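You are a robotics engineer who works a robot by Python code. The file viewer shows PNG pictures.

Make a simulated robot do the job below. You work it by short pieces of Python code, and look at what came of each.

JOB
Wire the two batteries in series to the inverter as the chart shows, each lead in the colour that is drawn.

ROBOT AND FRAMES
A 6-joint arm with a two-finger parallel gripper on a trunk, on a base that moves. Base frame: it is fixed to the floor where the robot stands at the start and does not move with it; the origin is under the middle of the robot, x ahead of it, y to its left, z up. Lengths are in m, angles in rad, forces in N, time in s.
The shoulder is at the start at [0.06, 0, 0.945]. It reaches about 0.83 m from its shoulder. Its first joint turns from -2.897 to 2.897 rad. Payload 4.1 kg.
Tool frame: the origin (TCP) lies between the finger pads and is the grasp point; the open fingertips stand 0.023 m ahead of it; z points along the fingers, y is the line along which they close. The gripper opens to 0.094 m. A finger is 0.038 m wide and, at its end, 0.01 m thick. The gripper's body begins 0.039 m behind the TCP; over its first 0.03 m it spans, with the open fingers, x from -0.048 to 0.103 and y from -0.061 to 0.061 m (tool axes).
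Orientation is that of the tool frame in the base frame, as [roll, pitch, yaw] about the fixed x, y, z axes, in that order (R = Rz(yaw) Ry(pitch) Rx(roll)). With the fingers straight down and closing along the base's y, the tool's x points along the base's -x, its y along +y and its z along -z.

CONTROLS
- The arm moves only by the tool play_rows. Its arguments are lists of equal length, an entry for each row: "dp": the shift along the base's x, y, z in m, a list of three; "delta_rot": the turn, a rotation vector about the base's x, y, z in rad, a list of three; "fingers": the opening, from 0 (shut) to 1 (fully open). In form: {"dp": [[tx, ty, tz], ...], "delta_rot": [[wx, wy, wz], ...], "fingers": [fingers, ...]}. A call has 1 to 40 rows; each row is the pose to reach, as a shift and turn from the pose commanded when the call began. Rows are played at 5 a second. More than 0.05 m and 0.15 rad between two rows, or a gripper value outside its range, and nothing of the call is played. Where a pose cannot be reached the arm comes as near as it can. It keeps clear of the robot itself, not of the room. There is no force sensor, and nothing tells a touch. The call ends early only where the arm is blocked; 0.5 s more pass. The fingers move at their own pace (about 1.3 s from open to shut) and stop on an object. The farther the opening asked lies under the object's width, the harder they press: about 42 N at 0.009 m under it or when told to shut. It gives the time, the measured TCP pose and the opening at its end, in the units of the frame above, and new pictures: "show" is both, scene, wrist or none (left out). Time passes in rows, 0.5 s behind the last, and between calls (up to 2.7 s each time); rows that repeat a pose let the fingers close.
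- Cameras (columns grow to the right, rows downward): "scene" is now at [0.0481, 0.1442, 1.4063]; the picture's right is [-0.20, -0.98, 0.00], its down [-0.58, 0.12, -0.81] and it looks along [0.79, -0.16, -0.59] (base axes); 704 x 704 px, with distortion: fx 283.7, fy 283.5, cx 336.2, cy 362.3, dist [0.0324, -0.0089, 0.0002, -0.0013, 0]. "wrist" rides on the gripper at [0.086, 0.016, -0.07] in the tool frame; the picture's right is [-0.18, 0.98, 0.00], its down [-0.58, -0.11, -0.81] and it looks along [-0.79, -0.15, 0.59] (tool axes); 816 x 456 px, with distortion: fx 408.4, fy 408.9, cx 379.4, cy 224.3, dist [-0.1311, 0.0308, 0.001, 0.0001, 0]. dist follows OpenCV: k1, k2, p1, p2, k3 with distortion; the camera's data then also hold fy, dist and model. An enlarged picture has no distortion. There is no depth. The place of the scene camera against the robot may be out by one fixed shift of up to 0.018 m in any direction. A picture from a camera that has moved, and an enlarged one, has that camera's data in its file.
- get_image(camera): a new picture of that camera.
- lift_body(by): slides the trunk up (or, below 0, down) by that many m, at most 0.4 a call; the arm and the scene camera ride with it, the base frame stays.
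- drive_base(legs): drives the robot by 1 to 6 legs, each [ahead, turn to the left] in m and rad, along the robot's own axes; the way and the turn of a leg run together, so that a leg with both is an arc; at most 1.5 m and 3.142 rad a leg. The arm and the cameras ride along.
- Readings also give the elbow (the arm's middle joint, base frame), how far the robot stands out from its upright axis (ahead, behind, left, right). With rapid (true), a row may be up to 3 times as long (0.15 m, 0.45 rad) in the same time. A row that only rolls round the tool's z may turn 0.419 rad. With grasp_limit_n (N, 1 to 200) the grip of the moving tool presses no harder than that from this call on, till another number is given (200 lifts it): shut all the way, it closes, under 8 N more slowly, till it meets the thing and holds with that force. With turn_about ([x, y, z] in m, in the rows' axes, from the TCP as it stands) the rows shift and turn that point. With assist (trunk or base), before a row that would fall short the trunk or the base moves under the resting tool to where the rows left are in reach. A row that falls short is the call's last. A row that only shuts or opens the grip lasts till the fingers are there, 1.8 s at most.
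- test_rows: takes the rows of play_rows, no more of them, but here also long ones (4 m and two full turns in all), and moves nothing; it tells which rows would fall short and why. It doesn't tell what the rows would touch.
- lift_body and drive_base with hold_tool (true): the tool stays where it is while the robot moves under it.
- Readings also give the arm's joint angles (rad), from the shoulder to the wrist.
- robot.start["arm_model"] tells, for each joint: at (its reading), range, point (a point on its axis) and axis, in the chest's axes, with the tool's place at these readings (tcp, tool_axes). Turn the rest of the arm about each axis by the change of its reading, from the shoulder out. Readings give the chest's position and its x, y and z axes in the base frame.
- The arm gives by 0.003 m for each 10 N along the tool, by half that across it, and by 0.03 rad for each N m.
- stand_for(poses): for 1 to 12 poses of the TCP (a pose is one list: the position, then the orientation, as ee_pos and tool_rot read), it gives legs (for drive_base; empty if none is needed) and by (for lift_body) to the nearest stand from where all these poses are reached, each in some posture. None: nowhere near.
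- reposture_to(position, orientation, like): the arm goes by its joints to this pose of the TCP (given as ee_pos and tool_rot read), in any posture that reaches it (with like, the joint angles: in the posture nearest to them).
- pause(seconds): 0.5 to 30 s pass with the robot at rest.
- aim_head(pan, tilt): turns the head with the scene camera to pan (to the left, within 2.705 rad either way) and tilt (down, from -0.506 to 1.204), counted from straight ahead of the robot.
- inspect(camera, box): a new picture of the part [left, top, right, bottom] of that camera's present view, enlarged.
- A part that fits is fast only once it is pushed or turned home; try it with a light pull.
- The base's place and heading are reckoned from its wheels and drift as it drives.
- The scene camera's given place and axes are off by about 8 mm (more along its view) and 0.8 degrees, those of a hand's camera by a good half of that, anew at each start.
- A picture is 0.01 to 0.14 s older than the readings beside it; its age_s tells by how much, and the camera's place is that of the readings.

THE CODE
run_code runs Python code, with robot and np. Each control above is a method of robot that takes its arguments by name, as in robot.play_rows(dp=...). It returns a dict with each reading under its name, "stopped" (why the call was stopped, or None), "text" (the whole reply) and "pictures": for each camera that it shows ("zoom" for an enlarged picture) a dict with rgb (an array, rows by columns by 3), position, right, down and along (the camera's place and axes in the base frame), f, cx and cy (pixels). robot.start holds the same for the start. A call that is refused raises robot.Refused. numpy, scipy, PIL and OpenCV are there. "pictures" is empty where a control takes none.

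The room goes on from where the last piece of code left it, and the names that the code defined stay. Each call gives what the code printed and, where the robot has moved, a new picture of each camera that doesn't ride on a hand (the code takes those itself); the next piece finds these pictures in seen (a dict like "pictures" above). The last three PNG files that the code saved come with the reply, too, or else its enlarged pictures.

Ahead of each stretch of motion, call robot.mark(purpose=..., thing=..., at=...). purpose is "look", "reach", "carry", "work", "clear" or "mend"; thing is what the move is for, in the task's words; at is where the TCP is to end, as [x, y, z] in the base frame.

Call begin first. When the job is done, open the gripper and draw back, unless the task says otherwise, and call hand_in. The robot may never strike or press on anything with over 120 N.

Request:
begin()

```text
The code runs in /workdir/runs/start0.
t: 0.0
ee_pos: [0.2505, -0.1958, 0.9781]
tool_rot: [3.14, -0.001, 3.14]
opening: 0.094
joint angles: [0.799, -0.279, 0.0, 2.255, 0.0, 1.166, -0.799]
elbow: [0.025, 0.0346, 1.2548]
trunk travel left (down, up): [-0.375, 0.215]
robot x, y, heading: [-0.0017, 0.0015, -0.003]
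stands out: [0.303, 0.255, 0.274, 0.268]
chest position: [0.0001, -0.0001, 0.9451]
chest axes: [[1.0, 0.0, 0.0], [0.0, 1.0, 0.0], [0.0, 0.0, 1.0]]
head pan, tilt: [-0.202, 0.632]
at 0 s; pictures: scene
```

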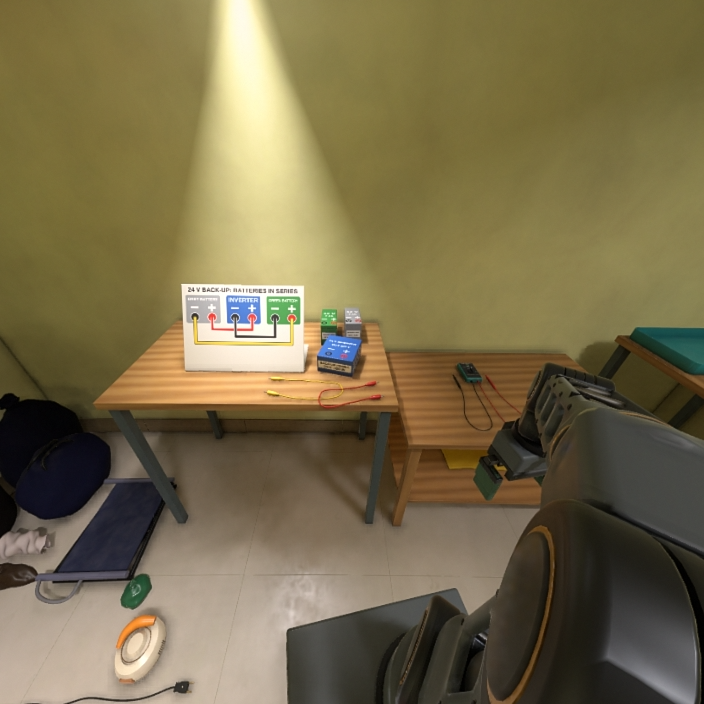

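```python
from PIL import Image
print(robot.start.keys())
print(robot.start["arm_model"])
def save(p,name):
    Image.fromarray(np.asarray(p['rgb']).astype('uint8')).save(name)
r=robot.inspect(camera='scene',box=[175,275,315,385]); save(r['pictures']['zoom'],'a.png')
r=robot.inspect(camera='scene',box=[290,295,400,405]); save(r['pictures']['zoom'],'b.png')
r=robot.inspect(camera='scene',box=[255,335,395,425]); save(r['pictures']['zoom'],'c.png')
print({k:v for k,v in r['pictures']['zoom'].items() if k!='rgb'}, r['pictures']['zoom']['rgb'].shape)
```

```text
dict_keys(['stopped', 'text', 't', 'ee_pos', 'tool_rot', 'opening', 'joint angles', 'elbow', 'trunk travel left (down, up)', 'robot x, y, heading', 'stands out', 'chest position', 'chest axes', 'head pan, tilt', 'pictures', 'arm_model'])
{'at': [0.79988, -0.27873, 0.0, 2.25444, -0.00017, 1.16588, -0.79988], 'range': [[-2.86234, 2.86234], [-1.46608, 2.05949], [0.0, 0.0], [0.03491, 2.56563], [-2.86234, 2.86234], [-2.00713, 2.00713], [-3.00197, 3.00197]], 'point': [[0.06, 0.0, -0.1608], [0.06, 0.0, 0.0001], [0.0421, 0.0184, 0.0901], [0.0245, 0.0366, 0.3102], [0.1034, -0.0447, 0.301], [0.2501, -0.1957, 0.2107], [0.2501, -0.1957, 0.1407]], 'axis': [[0.0, 0.0, -1.0], [0.7173, 0.6968, 0.0], [0.0, 0.0, 0.0], [0.7173, 0.6968, 0.0], [0.6404, -0.6593, -0.394], [0.7173, 0.6968, -0.0001], [-0.0001, 0.0, -1.0]], 'slides': [False, False, False, False, False, False, False], 'tcp': [0.2501, -0.1957, 0.0337], 'tool_axes': [[-1.0, -0.0001, 0.0001], [-0.0001, 1.0, 0.0], [-0.0001, 0.0, -1.0]]}
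{'position': array([0.0481, 0.1442, 1.4063]), 'right': array([-0.2016, -0.9795,  0.    ]), 'down': array([-0.5783,  0.119 , -0.8071]), 'along': array([ 0.7905, -0.1628, -0.5904]), 'f': 1429.5, 'cx': 407.7, 'cy': 262.8, 'age_s': 0.092} (704, 704, 3)
at 0 s; pictures: a.png, b.png, c.png
```

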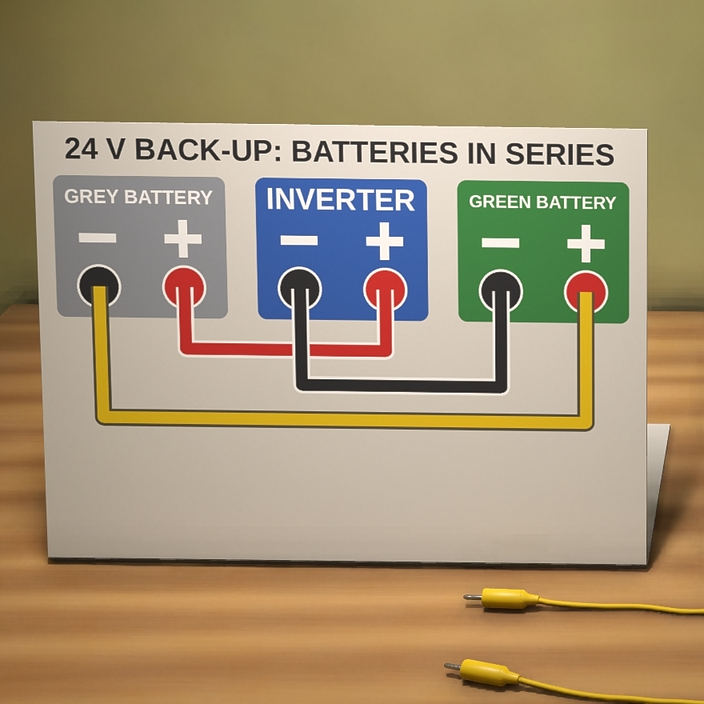

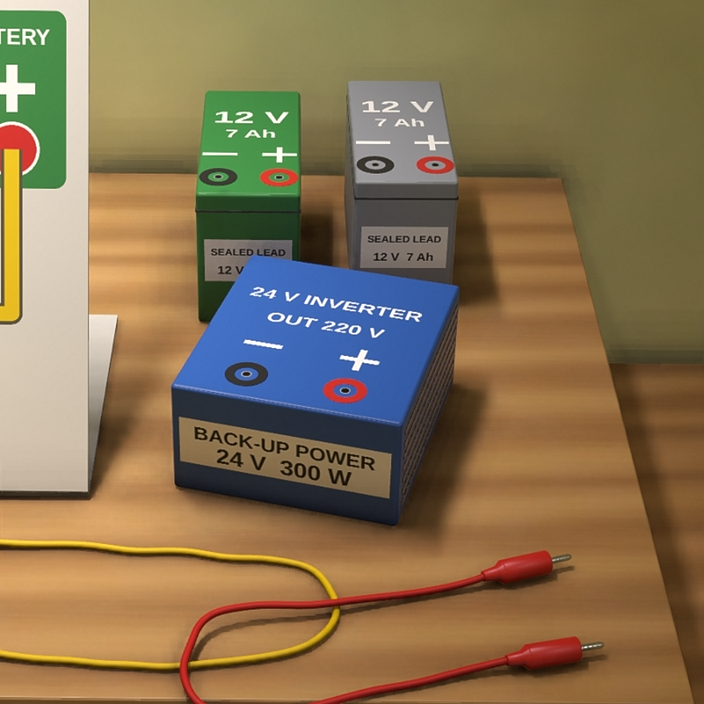

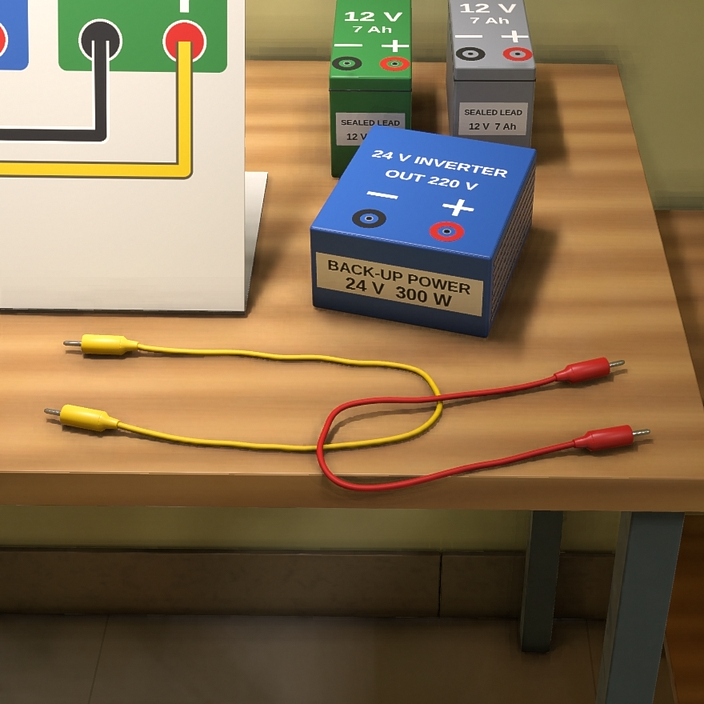

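```python
r=robot.inspect(camera='scene',box=[420,330,560,470]); save(r['pictures']['zoom'],'a.png')
r=robot.inspect(camera='scene',box=[80,260,420,440]); save(r['pictures']['zoom'],'b.png')
r=robot.inspect(camera='scene',box=[0,400,304,704]); save(r['pictures']['zoom'],'c.png')
```

```text
at 0 s; pictures: a.png, b.png, c.png
```

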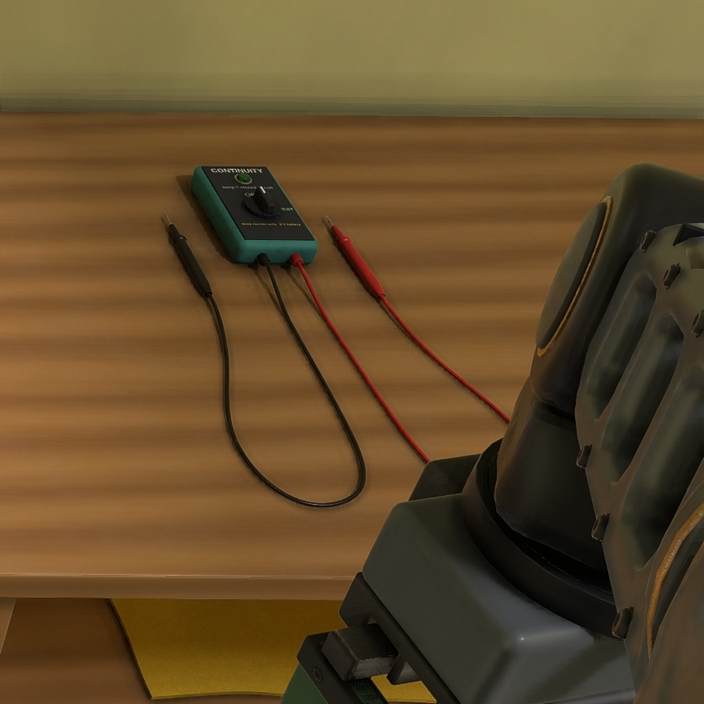

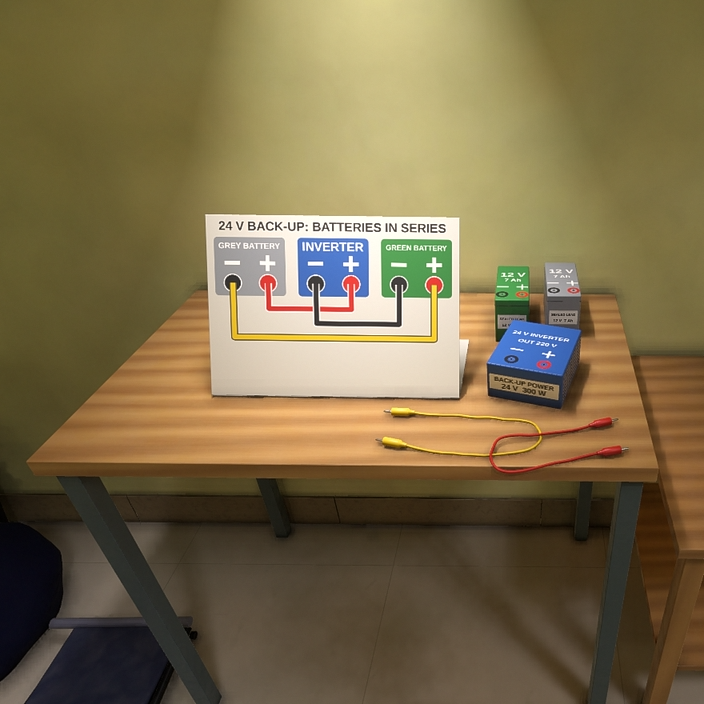

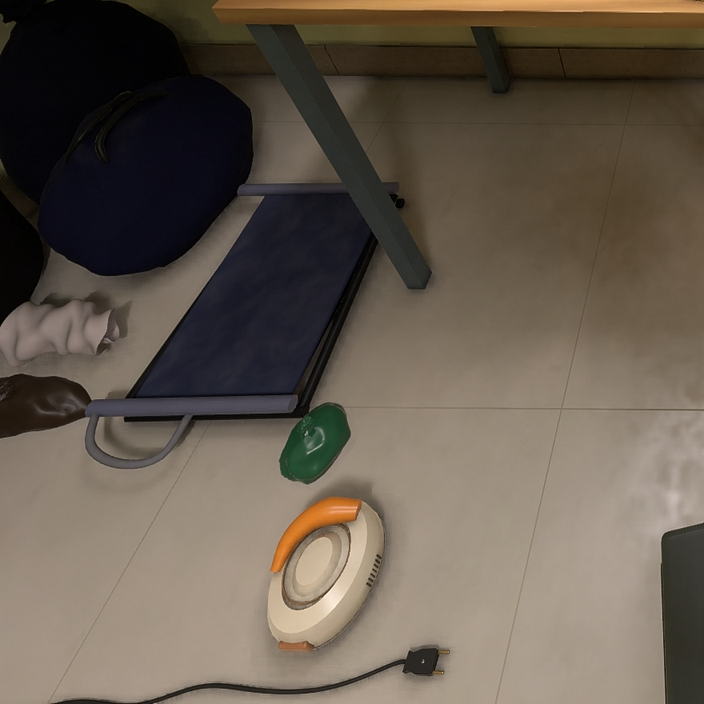

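```python
S0=robot.start['pictures']['scene']
robot.mark(purpose='look',thing='black lead',at=robot.start['ee_pos'])
r=robot.aim_head(pan=-1.2,tilt=0.55)
print(r['text'])
```

```text
t: 1.7
ee_pos: [0.2505, -0.1959, 0.9781]
tool_rot: [3.14, -0.001, 3.14]
opening: 0.094
joint angles: [0.799, -0.279, 0.0, 2.255, 0.0, 1.166, -0.799]
elbow: [0.025, 0.0346, 1.2548]
trunk travel left (down, up): [-0.375, 0.215]
robot x, y, heading: [-0.0017, 0.0015, -0.003]
stands out: [0.303, 0.255, 0.268, 0.268]
chest position: [0.0001, -0.0002, 0.9451]
chest axes: [[1.0, 0.0, 0.0], [0.0, 1.0, 0.0], [0.0, 0.0, 1.0]]
head pan, tilt: [-1.203, 0.55]
at 2 s; pictures: scene
```

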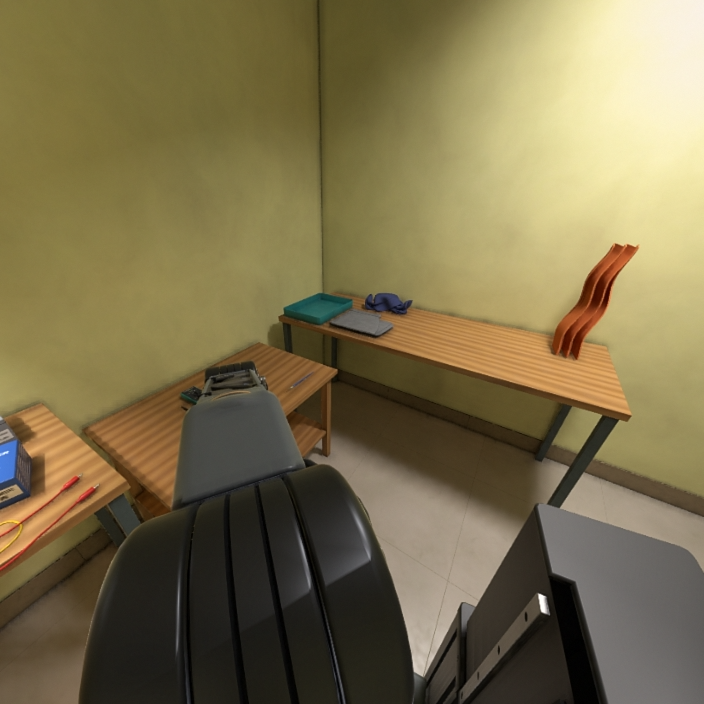

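```python
S1=seen['scene']
r=robot.inspect(camera='scene',box=[270,260,430,360]); save(r['pictures']['zoom'],'a.png')
r=robot.inspect(camera='scene',box=[170,320,350,480]); save(r['pictures']['zoom'],'b.png')
r=robot.inspect(camera='scene',box=[0,380,170,580]); save(r['pictures']['zoom'],'c.png')
```

```text
at 2 s; pictures: a.png, b.png, c.png
```

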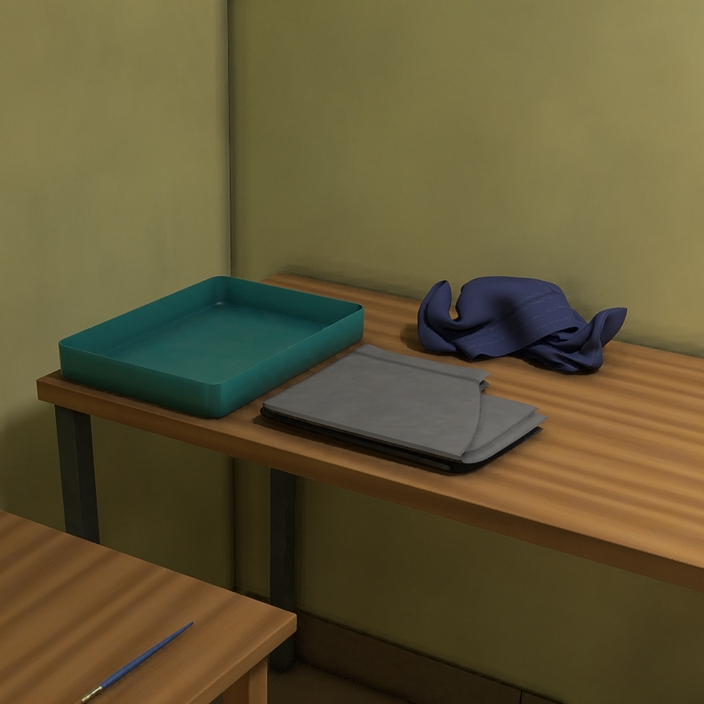

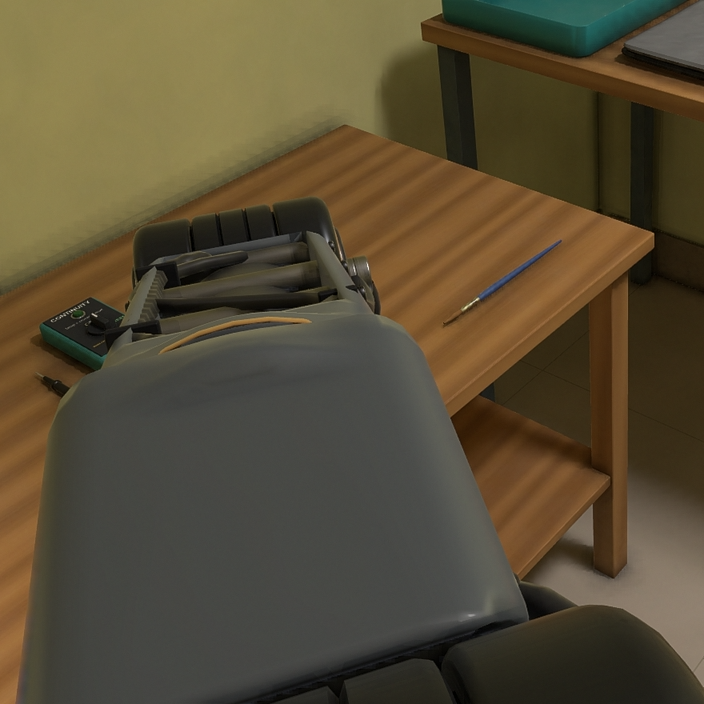

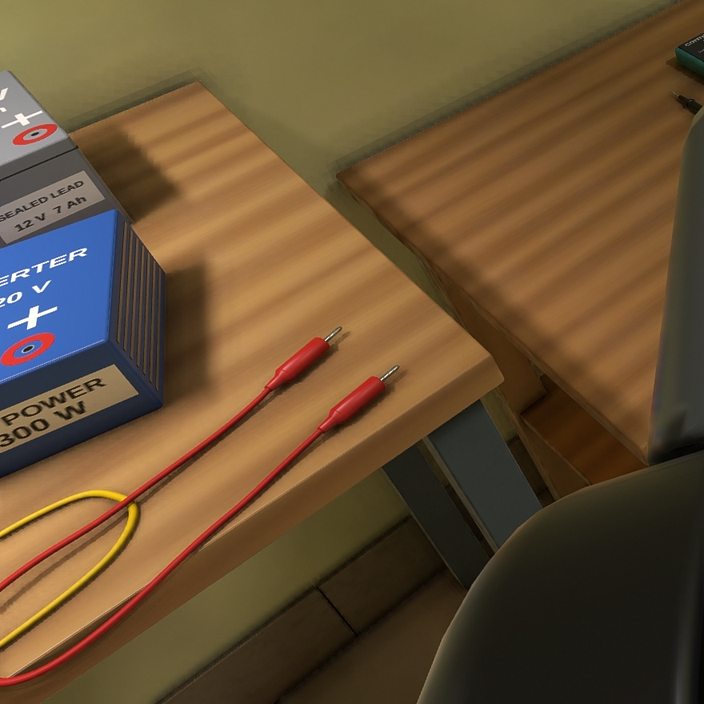

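```python
r=robot.aim_head(pan=1.3,tilt=0.55)
S2=r['pictures']['scene']
print(S2['position'],S1['position'],S0['position'])
```

```text
[-0.0293  0.2763  1.4154] [-0.0189  0.0601  1.4154] [0.0481 0.1442 1.4063]
at 4 s; pictures: scene
```

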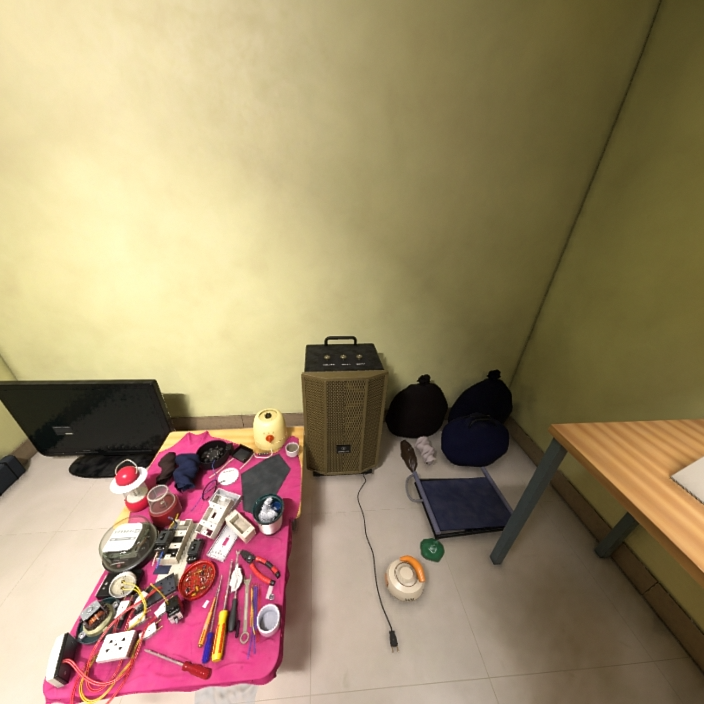

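```python
r=robot.inspect(camera='scene',box=[30,540,200,704]); save(r['pictures']['zoom'],'a.png')
r=robot.inspect(camera='scene',box=[140,530,310,700]); save(r['pictures']['zoom'],'b.png')
r=robot.inspect(camera='scene',box=[100,395,310,570]); save(r['pictures']['zoom'],'c.png')
```

```text
at 4 s; pictures: a.png, b.png, c.png
```

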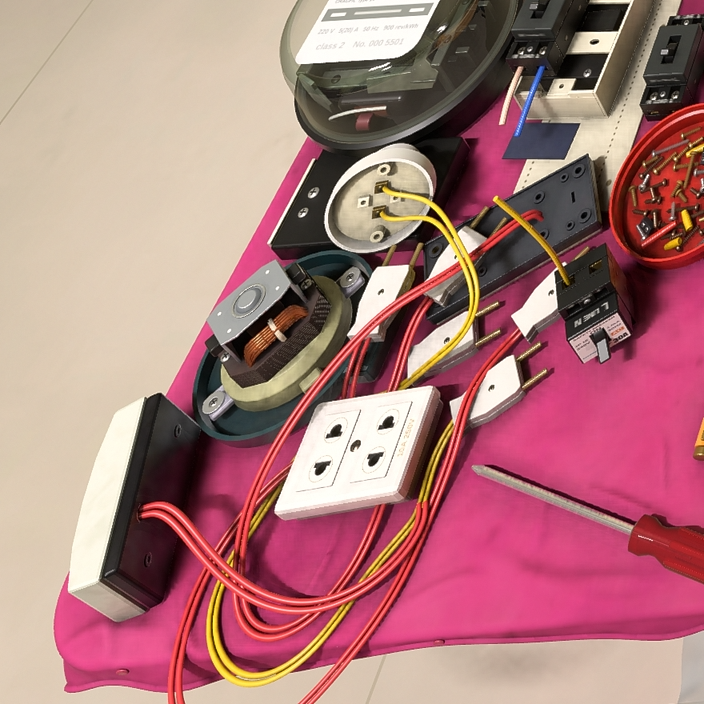

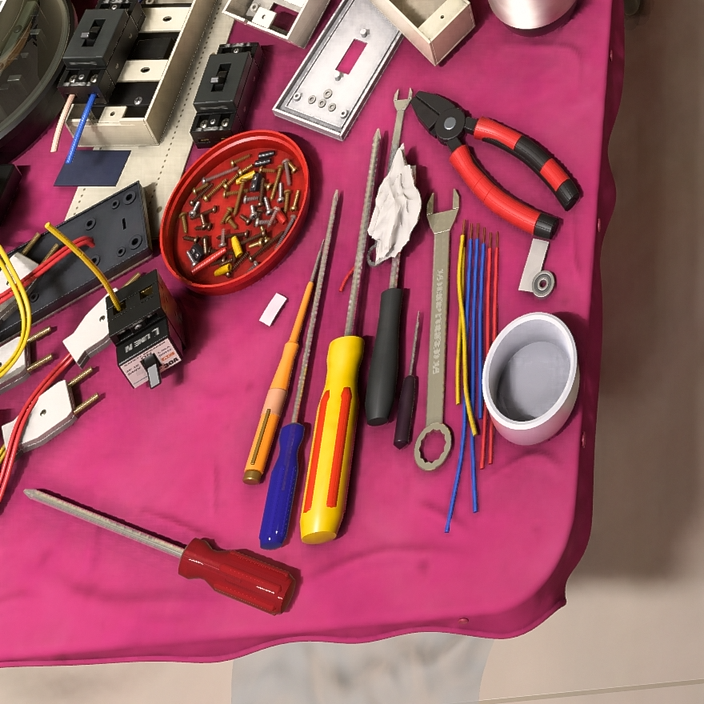

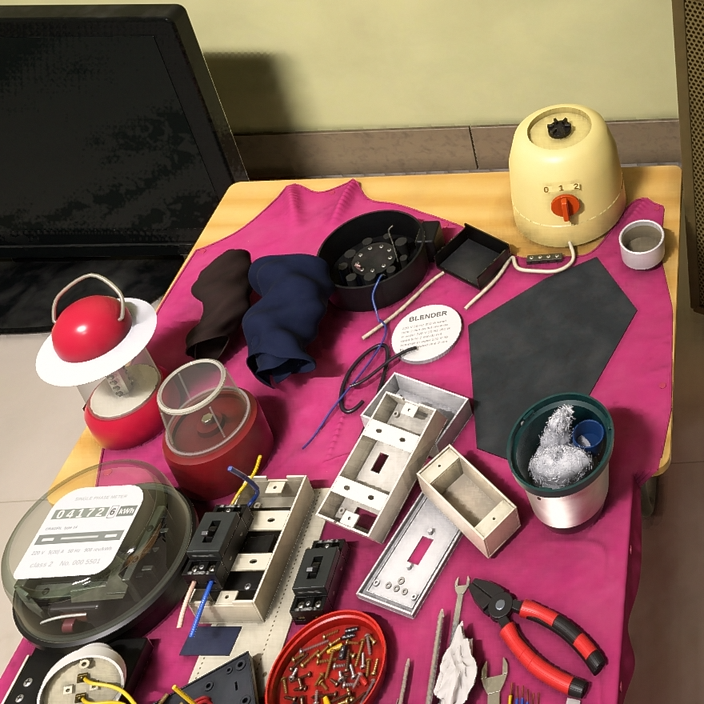

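```python
r=robot.aim_head(pan=-0.2,tilt=0.63)
S3=r['pictures']['scene']
r=robot.get_image(camera='wrist'); W0=r['pictures']['wrist']; save(W0,'a.png')
print({k:v for k,v in W0.items() if k!='rgb'})
print({k:v for k,v in S3.items() if k!='rgb'})
```

```text
{'position': array([ 0.1641, -0.1798,  1.0489]), 'right': array([ 1.861e-01,  9.825e-01, -2.000e-04]), 'down': array([ 0.5817, -0.11  ,  0.806 ]), 'along': array([ 0.7919, -0.1501, -0.592 ]), 'f': 408.4, 'cx': 379.4, 'cy': 224.3, 'fy': 408.9, 'dist': array([-1.311e-01,  3.080e-02,  1.000e-03,  1.000e-04,  0.000e+00]), 'model': 'radial', 'age_s': 0.083}
{'position': array([0.0481, 0.1445, 1.4063]), 'right': array([-0.1989, -0.98  ,  0.    ]), 'down': array([-0.5786,  0.1174, -0.8071]), 'along': array([ 0.791 , -0.1605, -0.5904]), 'f': 283.7, 'cx': 336.2, 'cy': 362.3, 'fy': 283.5, 'dist': array([ 0.0324, -0.0089,  0.0002, -0.0013,  0.    ]), 'model': 'radial', 'age_s': 0.083}
at 6 s; pictures: scene, a.png
```

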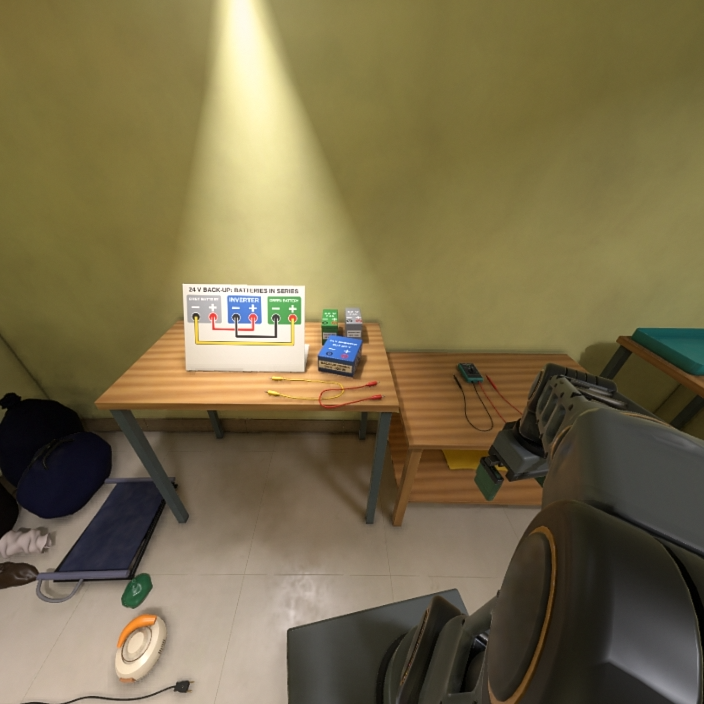

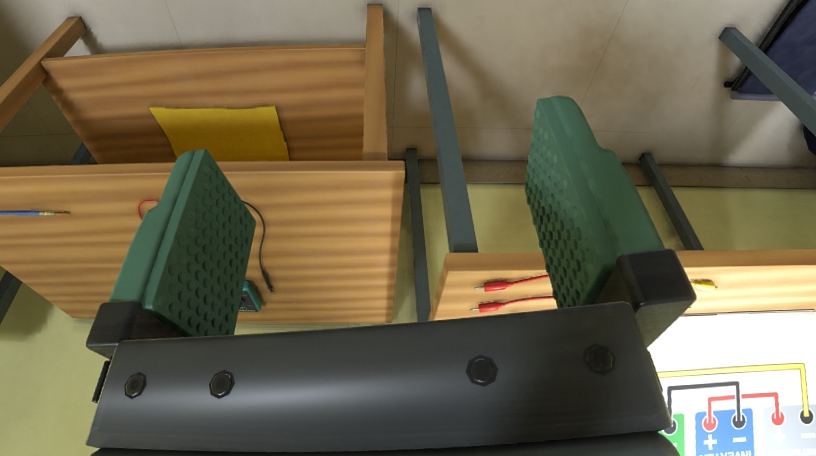

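```python
import cv2
def K_of(p):
    return np.array([[p['f'],0,p['cx']],[0,p.get('fy',p['f']),p['cy']],[0,0,1.]]), np.array(p.get('dist',np.zeros(5)),float)
def Rc(p): return np.stack([p['right'],p['down'],p['along']],1)
def ray(p,u,v):
    K,D=K_of(p)
    x=cv2.undistortPointsIter(np.array([[[u,v]]],float),K,D,None,None,(3,100,1e-10))[0,0]
    d=Rc(p)@np.array([x[0],x[1],1.]); return np.array(p['position'],float),d/np.linalg.norm(d)
def onz(p,u,v,z):
    o,d=ray(p,u,v); return o+d*(z-o[2])/d[2]
def proj(p,X):
    K,D=K_of(p); X=np.atleast_2d(X).astype(float)
    c=(X-p['position'])@Rc(p)
    return cv2.projectPoints(c,np.zeros(3),np.zeros(3),K,D)[0][:,0,:]
def tri(obs):
    A=np.zeros((3,3));b=np.zeros(3);rs=[]
    for p,u,v in obs:
        o,d=ray(p,u,v);M=np.eye(3)-np.outer(d,d);A+=M;b+=M@o;rs.append((o,M))
    X=np.linalg.solve(A,b)
    return X,[float(np.linalg.norm(M@(X-o))) for o,M in rs]
np.set_printoptions(precision=4,suppress=True)
print(tri([(S0,380,397),(S1,99,484),(W0,475,288)]))
print(tri([(S0,377,383),(S1,85,474),(W0,471,309)]))
print('corner',tri([(S0,398,405),(S1,127,482),(W0,448,253)]))
# table leg foot
print('leg',onz(S0,369,523,0),onz(S0,181,522,0),onz(S0,362,438,0),onz(S0,218,438,0))
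for z in (0.72,0.75):
  print(z)
  for n,(u,v) in dict(fl=(94,404),fr=(398,405),br=(378,322),bl=(180,321),chl=(186,371),chr=(304,372),y1=(276,379),y2=(270,393),r1=(371,384),r2=(375,397)).items(): print(n,onz(S0,u,v,z))
```

```text
(array([ 0.6823, -0.1412,  0.7844]), [0.014916721517926657, 0.010788805489506137, 0.00458563285352023])
(array([ 0.7401, -0.1482,  0.7903]), [0.011849069517485088, 0.008870194101240092, 0.0036514392399319253])
corner (array([ 0.6484, -0.1815,  0.7581]), [0.0004347826757471891, 0.009427898899271672, 0.009847134175777318])
leg [ 0.6447 -0.1369  0.    ] [0.8328 0.7257 0.    ] [ 1.1275 -0.2401 -0.    ] [1.3085 0.6218 0.    ]
0.72
fl [0.8986 0.7974 0.72  ]
fr [ 0.6842 -0.201   0.72  ]
br [ 1.2641 -0.3231  0.72  ]
bl [1.4722 0.6556 0.72  ]
chl [1.0287 0.5394 0.72  ]
chr [0.9294 0.0913 0.72  ]
y1 [0.908  0.1997 0.72  ]
y2 [0.8331 0.2231 0.72  ]
r1 [ 0.8074 -0.144   0.72  ]
r2 [ 0.7375 -0.1368  0.72  ]
0.75
fl [0.8615 0.7689 0.75  ]
fr [ 0.6564 -0.1859  0.75  ]
br [ 1.2109 -0.3027  0.75  ]
bl [1.41   0.6332 0.75  ]
chl [0.9859 0.5221 0.75  ]
chr [0.8909 0.0936 0.75  ]
y1 [0.8704 0.1972 0.75  ]
y2 [0.7987 0.2197 0.75  ]
r1 [ 0.7742 -0.1314  0.75  ]
r2 [ 0.7074 -0.1245  0.75  ]
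at 6 s; pictures: none, as the robot has not moved
```

```python
import time
r=robot.inspect(camera='scene',box=[100,295,220,415]); save(r['pictures']['zoom'],'a.png')
r=robot.inspect(camera='scene',box=[170,400,560,620]); save(r['pictures']['zoom'],'b.png')
r=robot.inspect(camera='wrist',box=[0,20,420,340]); save(r['pictures']['zoom'],'c.png')
```

```text
at 6 s; pictures: a.png, b.png, c.png
```

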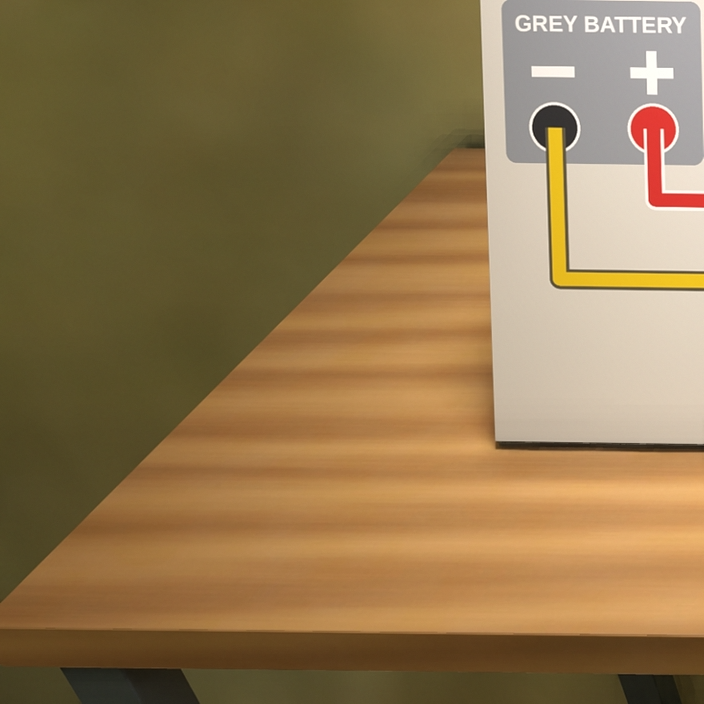

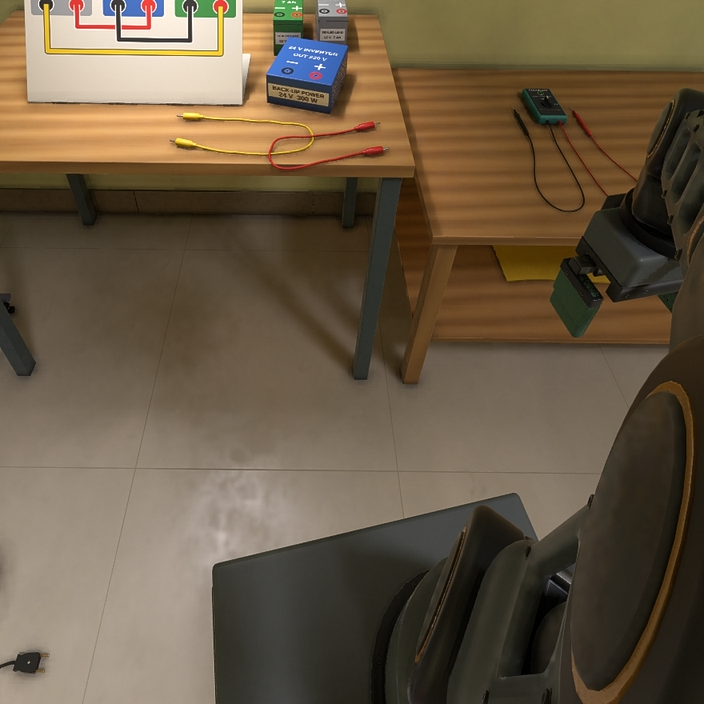

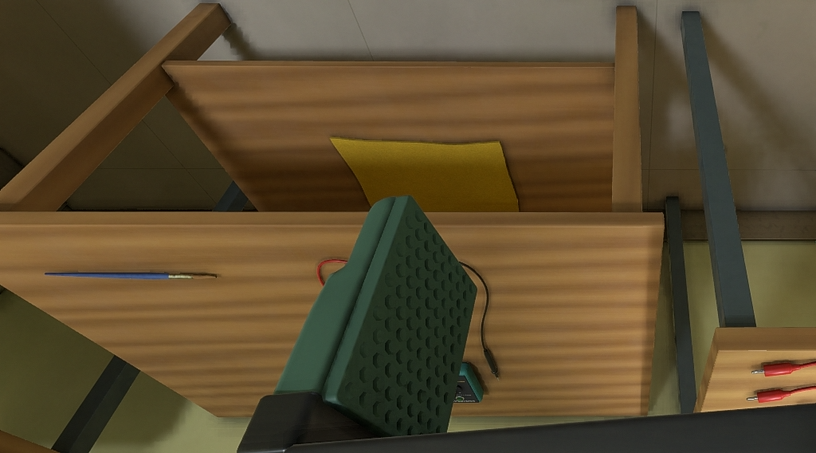

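```python
from scipy.spatial.transform import Rotation as Rot
def Rof(rpy): return Rot.from_euler('xyz',rpy).as_matrix()
def rpyof(R): return Rot.from_matrix(R).as_euler('xyz')
p0=np.array(robot.start['ee_pos']);R0=Rof(robot.start['tool_rot'])
def to_tool(p,pos,R):
    q=dict(p); q['position']=R.T@(p['position']-pos)
    for k in('right','down','along'): q[k]=R.T@p[k]
    return q
WT=to_tool(W0,p0,R0); print({k:WT[k] for k in('position','right','down','along')})
def ony(p,u,v,y):
    o,d=ray(p,u,v); return o+d*(y-o[1])/d[1]
for u,v in [(207,151),(256,214),(235,333),(148,303),(195,160)]: print('L',ony(WT,u,v,-0.047))
for u,v in [(538,99),(525,182),(557,305),(585,300),(545,105)]: print('R',ony(WT,u,v,0.047))
r=robot.inspect(camera='wrist',box=[70,130,290,370]); save(r['pictures']['zoom'],'a.png')
r=robot.inspect(camera='wrist',box=[490,80,720,360]); save(r['pictures']['zoom'],'b.png')
r=robot.inspect(camera='scene',box=[455,405,565,515]); save(r['pictures']['zoom'],'c.png')
```

```text
{'position': array([ 0.0865,  0.016 , -0.0707]), 'right': array([-0.1845,  0.9828,  0.0016]), 'down': array([-0.5811, -0.1078, -0.8068]), 'along': array([-0.7927, -0.1498,  0.591 ])}
L [ 0.018  -0.047   0.0129]
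L [-0.015  -0.047   0.0153]
L [-0.0174 -0.047  -0.0271]
L [ 0.0198 -0.047  -0.0351]
L [ 0.0211 -0.047   0.0063]
R [0.0106 0.047  0.0236]
R [-0.0269  0.047   0.0254]
R [-0.0282  0.047  -0.0213]
R [-0.0039  0.047  -0.0312]
R [0.0134 0.047  0.0172]
at 6 s; pictures: a.png, b.png, c.png
```

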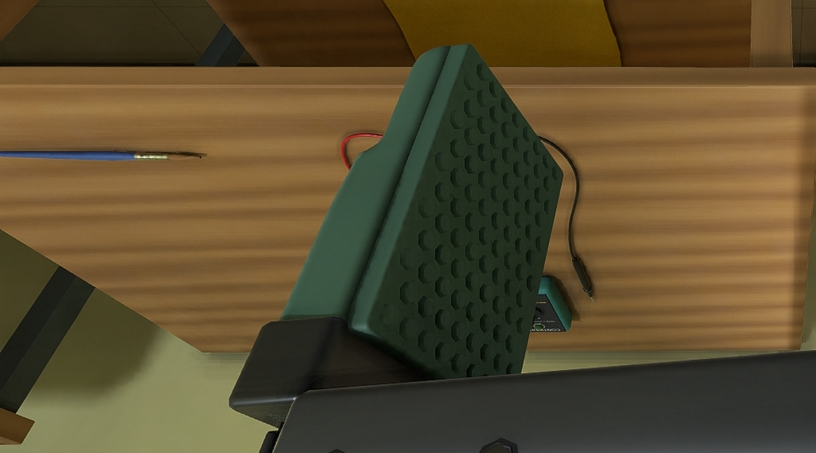

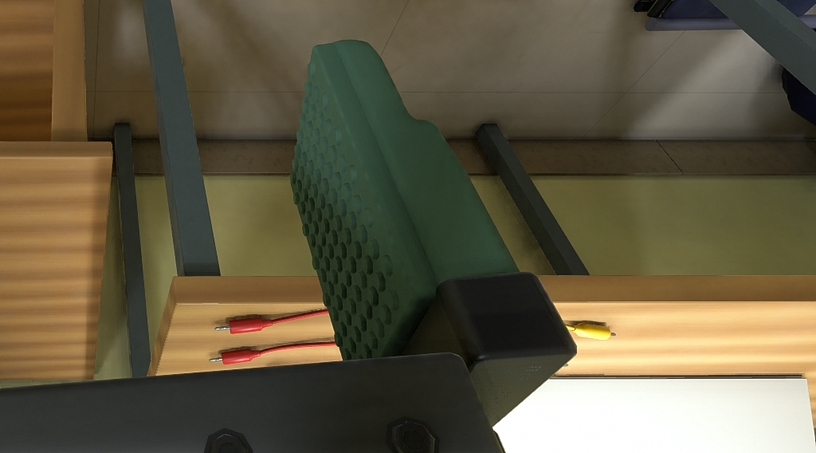

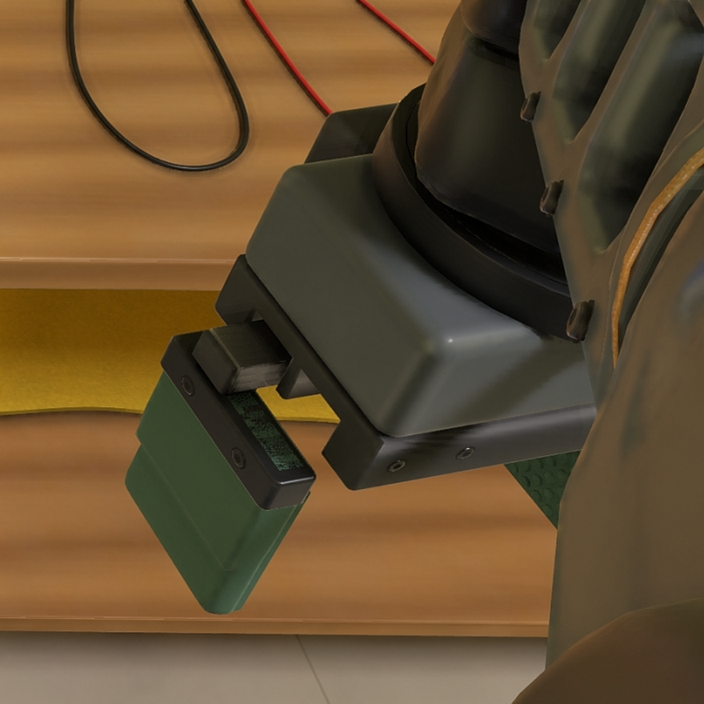

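```python
Zb=robot.inspect(camera='scene',box=[290,295,400,405])['pictures']['zoom']; save(Zb,'a.png')
Zc=robot.inspect(camera='scene',box=[175,275,325,385])['pictures']['zoom']; save(Zc,'b.png')
Zd=robot.inspect(camera='scene',box=[255,335,405,425])['pictures']['zoom']; save(Zd,'c.png')
```

```text
at 6 s; pictures: a.png, b.png, c.png
```

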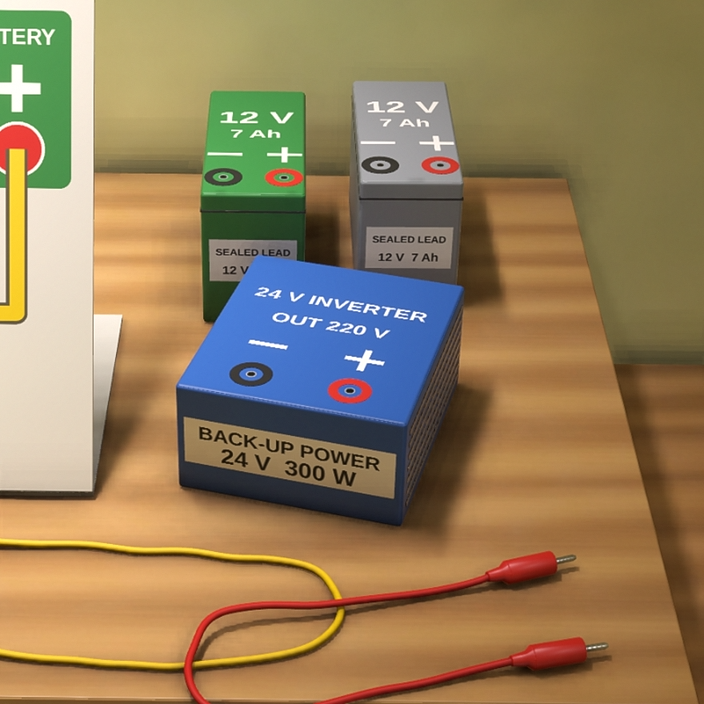

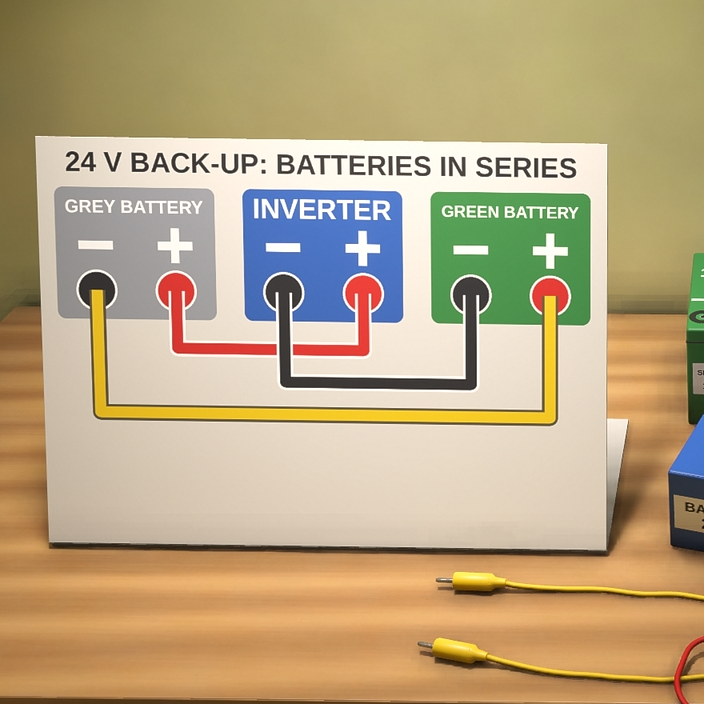

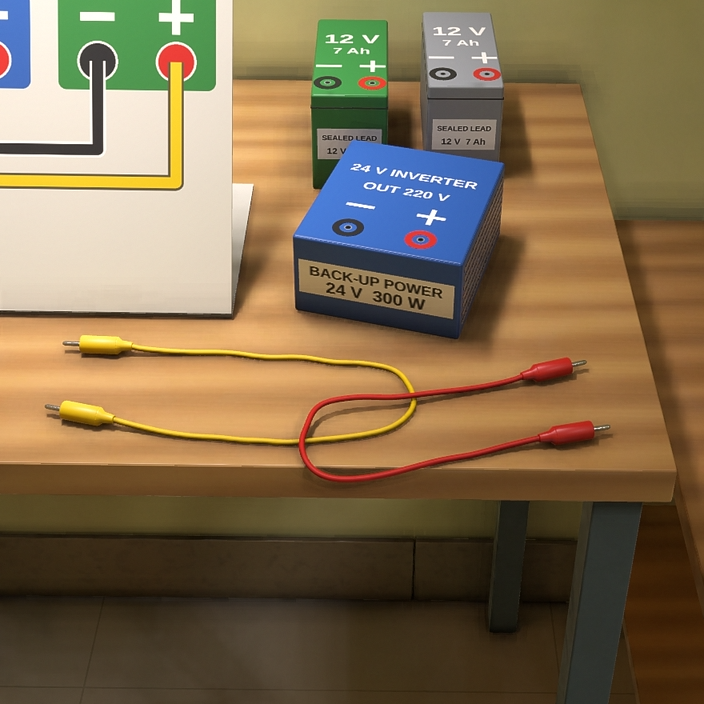

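```python
ZT=0.75
O=onz(Zd,674,472,ZT); A=onz(Zd,0,463,ZT); ev=(A-O)/np.linalg.norm(A-O); eu=np.array([ev[1],-ev[0],0]); print(O,eu,np.arctan2(eu[1],eu[0]))
def T(X): return np.array([(X-O)@eu,(X-O)@ev,X[2]-ZT])
def height(p,top,bot):
    B=onz(p,*bot,ZT); o,d=ray(p,*top); t=((B-o)[:2]@d[:2])/(d[:2]@d[:2]); return (o+t*d)[2]
hi=height(Zb,(405,422),(402,524)); hi2=height(Zb,(177,385),(180,485)); hg=height(Zb,(201,196),(205,321)); print(hi-ZT,hi2-ZT,hg-ZT)
for n,uv in dict(fl=(177,385),fr=(405,422),br=(463,287),bl=(254,256),m=(251,374),p=(350,391)).items(): print('inv',n,T(onz(Zb,*uv,hi)))
for n,uv in dict(fl=(201,196),fr=(306,196),br=(304,92),bl=(210,92),m=(223,177),p=(284,177)).items(): print('green',n,T(onz(Zb,*uv,hg)))
for n,uv in dict(fl=(360,182),fr=(462,184),br=(444,82),bl=(353,82),m=(380,165),p=(440,165)).items(): print('grey',n,T(onz(Zb,*uv,hg)))
for n,uv in dict(bl=(50,546),br=(607,553),back=(629,420)).items(): print('chart',n,T(onz(Zc,*uv,ZT)))
# chart top from width
for z in (0.95,1.0,1.03,1.05): print(z,T(onz(Zc,35,136,z)),T(onz(Zc,607,143,z)))
for n,uv in dict(y1tip=(63,344),y1face=(80,344),y1sh=(117,345),y1end=(134,347),y2tip=(44,407),y2face=(61,409),y2sh=(98,415),y2end=(114,418),r1tip=(585,362),r1face=(570,365),r1sh=(535,373),r1end=(520,377),r2tip=(610,427),r2face=(593,430),r2sh=(555,434),r2end=(539,438),bk=(580,85)).items(): print(n,T(onz(Zd,*uv,ZT+0.007)))
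print(T(np.array([0,0,0.])),T(S0['position']))
```

```text
[ 0.6545 -0.1849  0.75  ] [ 0.9761 -0.2173  0.    ] -0.21901867078801707
0.07192821025546225 0.07143547218298796 0.0943203907543102
inv fl [0.1773 0.2725 0.0719]
inv fr [0.1441 0.145  0.0719]
inv br [0.2854 0.1054 0.0719]
inv bl [0.3199 0.2343 0.0719]
inv m [0.1891 0.2312 0.0719]
inv p [0.1732 0.175  0.0719]
green fl [0.3559 0.2691 0.0943]
green fr [0.3572 0.2023 0.0943]
green br [0.5074 0.2059 0.0943]
green bl [0.5061 0.2719 0.0943]
green m [0.3814 0.2564 0.0943]
green p [0.3822 0.2169 0.0943]
grey fl [0.3764 0.1678 0.0943]
grey fr [0.3749 0.1023 0.0943]
grey br [0.5254 0.1068 0.0943]
grey bl [0.5242 0.1713 0.0943]
grey m [0.3998 0.1545 0.0943]
grey p [0.4005 0.1153 0.0943]
chart bl [0.1677 0.7651 0.    ]
chart br [0.167  0.3232 0.    ]
chart back [0.3608 0.3244 0.    ]
0.95 [0.5199 0.8735 0.2   ] [0.5126 0.3476 0.2   ]
1.0 [0.3902 0.7986 0.25  ] [0.3837 0.3303 0.25  ]
1.03 [0.3124 0.7536 0.28  ] [0.3064 0.3199 0.28  ]
1.05 [0.2605 0.7236 0.3   ] [0.2548 0.313  0.3   ]
y1tip [0.1219 0.4476 0.007 ]
y1face [0.1221 0.4346 0.007 ]
y1sh [0.1214 0.4061 0.007 ]
y1end [0.1193 0.3927 0.007 ]
y2tip [0.0504 0.4462 0.007 ]
y2face [0.0485 0.4335 0.007 ]
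y2sh [0.0426 0.4057 0.007 ]
y2end [0.0397 0.3936 0.007 ]
r1tip [0.108  0.0506 0.007 ]
r1face [0.1043 0.0622 0.007 ]
r1sh [0.0946 0.0891 0.007 ]
r1end [0.0899 0.1006 0.007 ]
r2tip [0.0369 0.0403 0.007 ]
r2face [0.0336 0.0527 0.007 ]
r2sh [0.029  0.0799 0.007 ]
r2end [0.0247 0.0915 0.007 ]
bk [0.5435 0.0101 0.007 ]
[-0.6791  0.0383 -0.75  ] [-0.6634  0.1895  0.6563]
at 6 s; pictures: none, as the robot has not moved
```

```python
robot.mark(purpose='look',thing='black lead',at=robot.start['ee_pos'])
r=robot.aim_head(pan=2.65,tilt=0.5)
S4=r['pictures']['scene']
```

```text
at 9 s; pictures: scene
```

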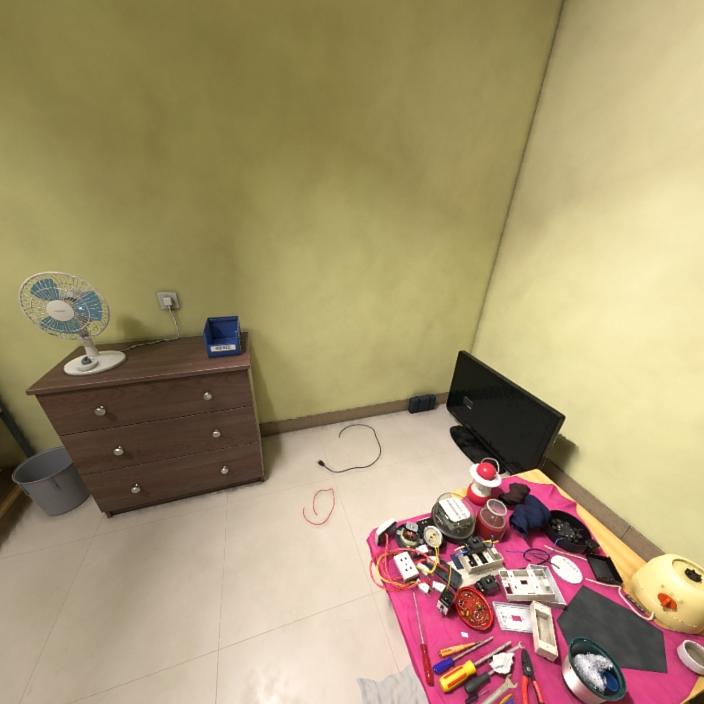

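```python
r=robot.inspect(camera='scene',box=[170,280,280,390]); save(r['pictures']['zoom'],'a.png')
r=robot.inspect(camera='scene',box=[285,410,405,535]); save(r['pictures']['zoom'],'b.png')
r=robot.inspect(camera='scene',box=[0,260,280,540]); save(r['pictures']['zoom'],'c.png')
```

```text
at 9 s; pictures: a.png, b.png, c.png
```

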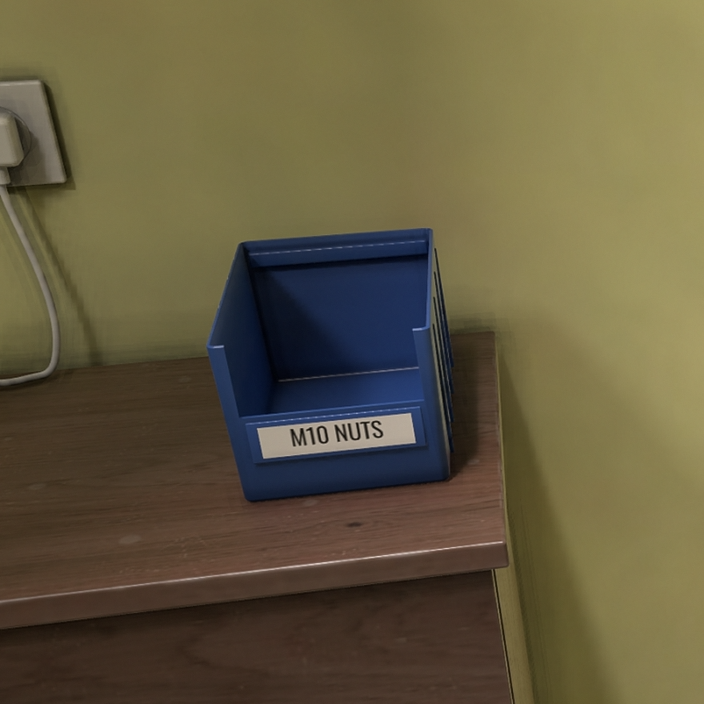

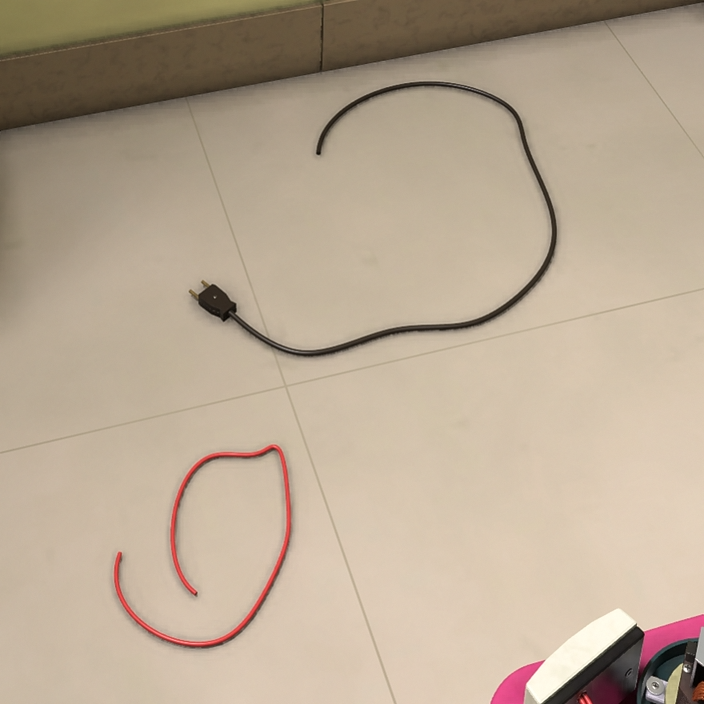

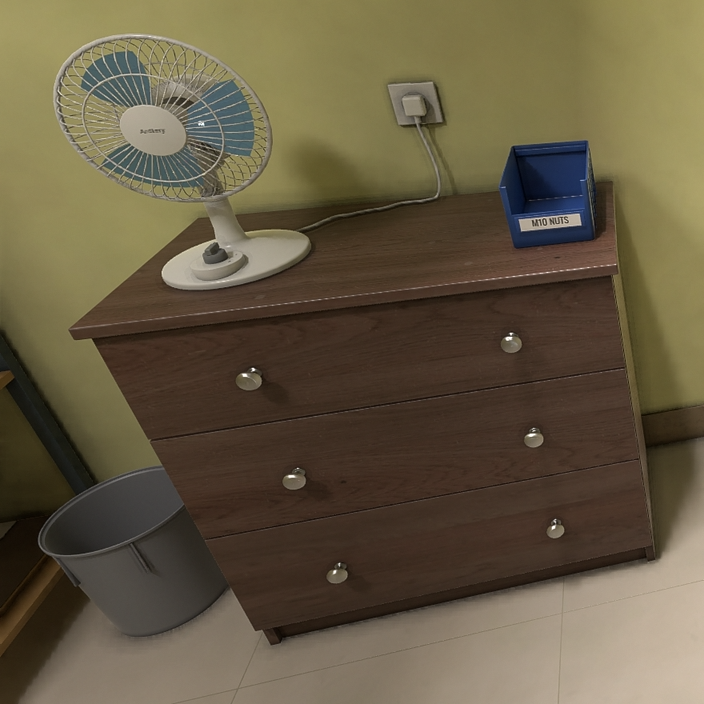

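```python
r=robot.aim_head(pan=-2.4,tilt=0.45)
S5=r['pictures']['scene']
```

```text
at 14 s; pictures: scene
```

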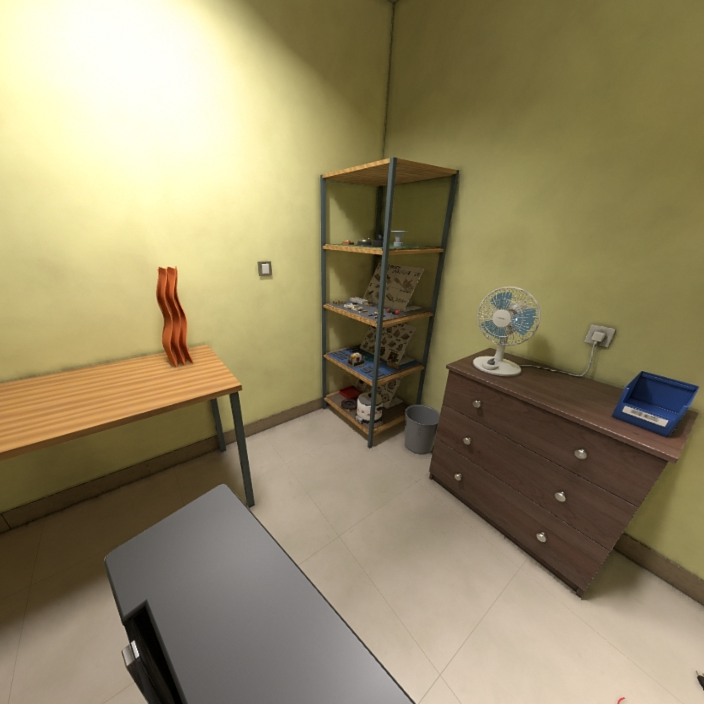

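```python
r=robot.inspect(camera='scene',box=[320,205,445,330]); save(r['pictures']['zoom'],'a.png')
r=robot.inspect(camera='scene',box=[315,320,445,450]); save(r['pictures']['zoom'],'b.png')
```

```text
at 14 s; pictures: a.png, b.png
```

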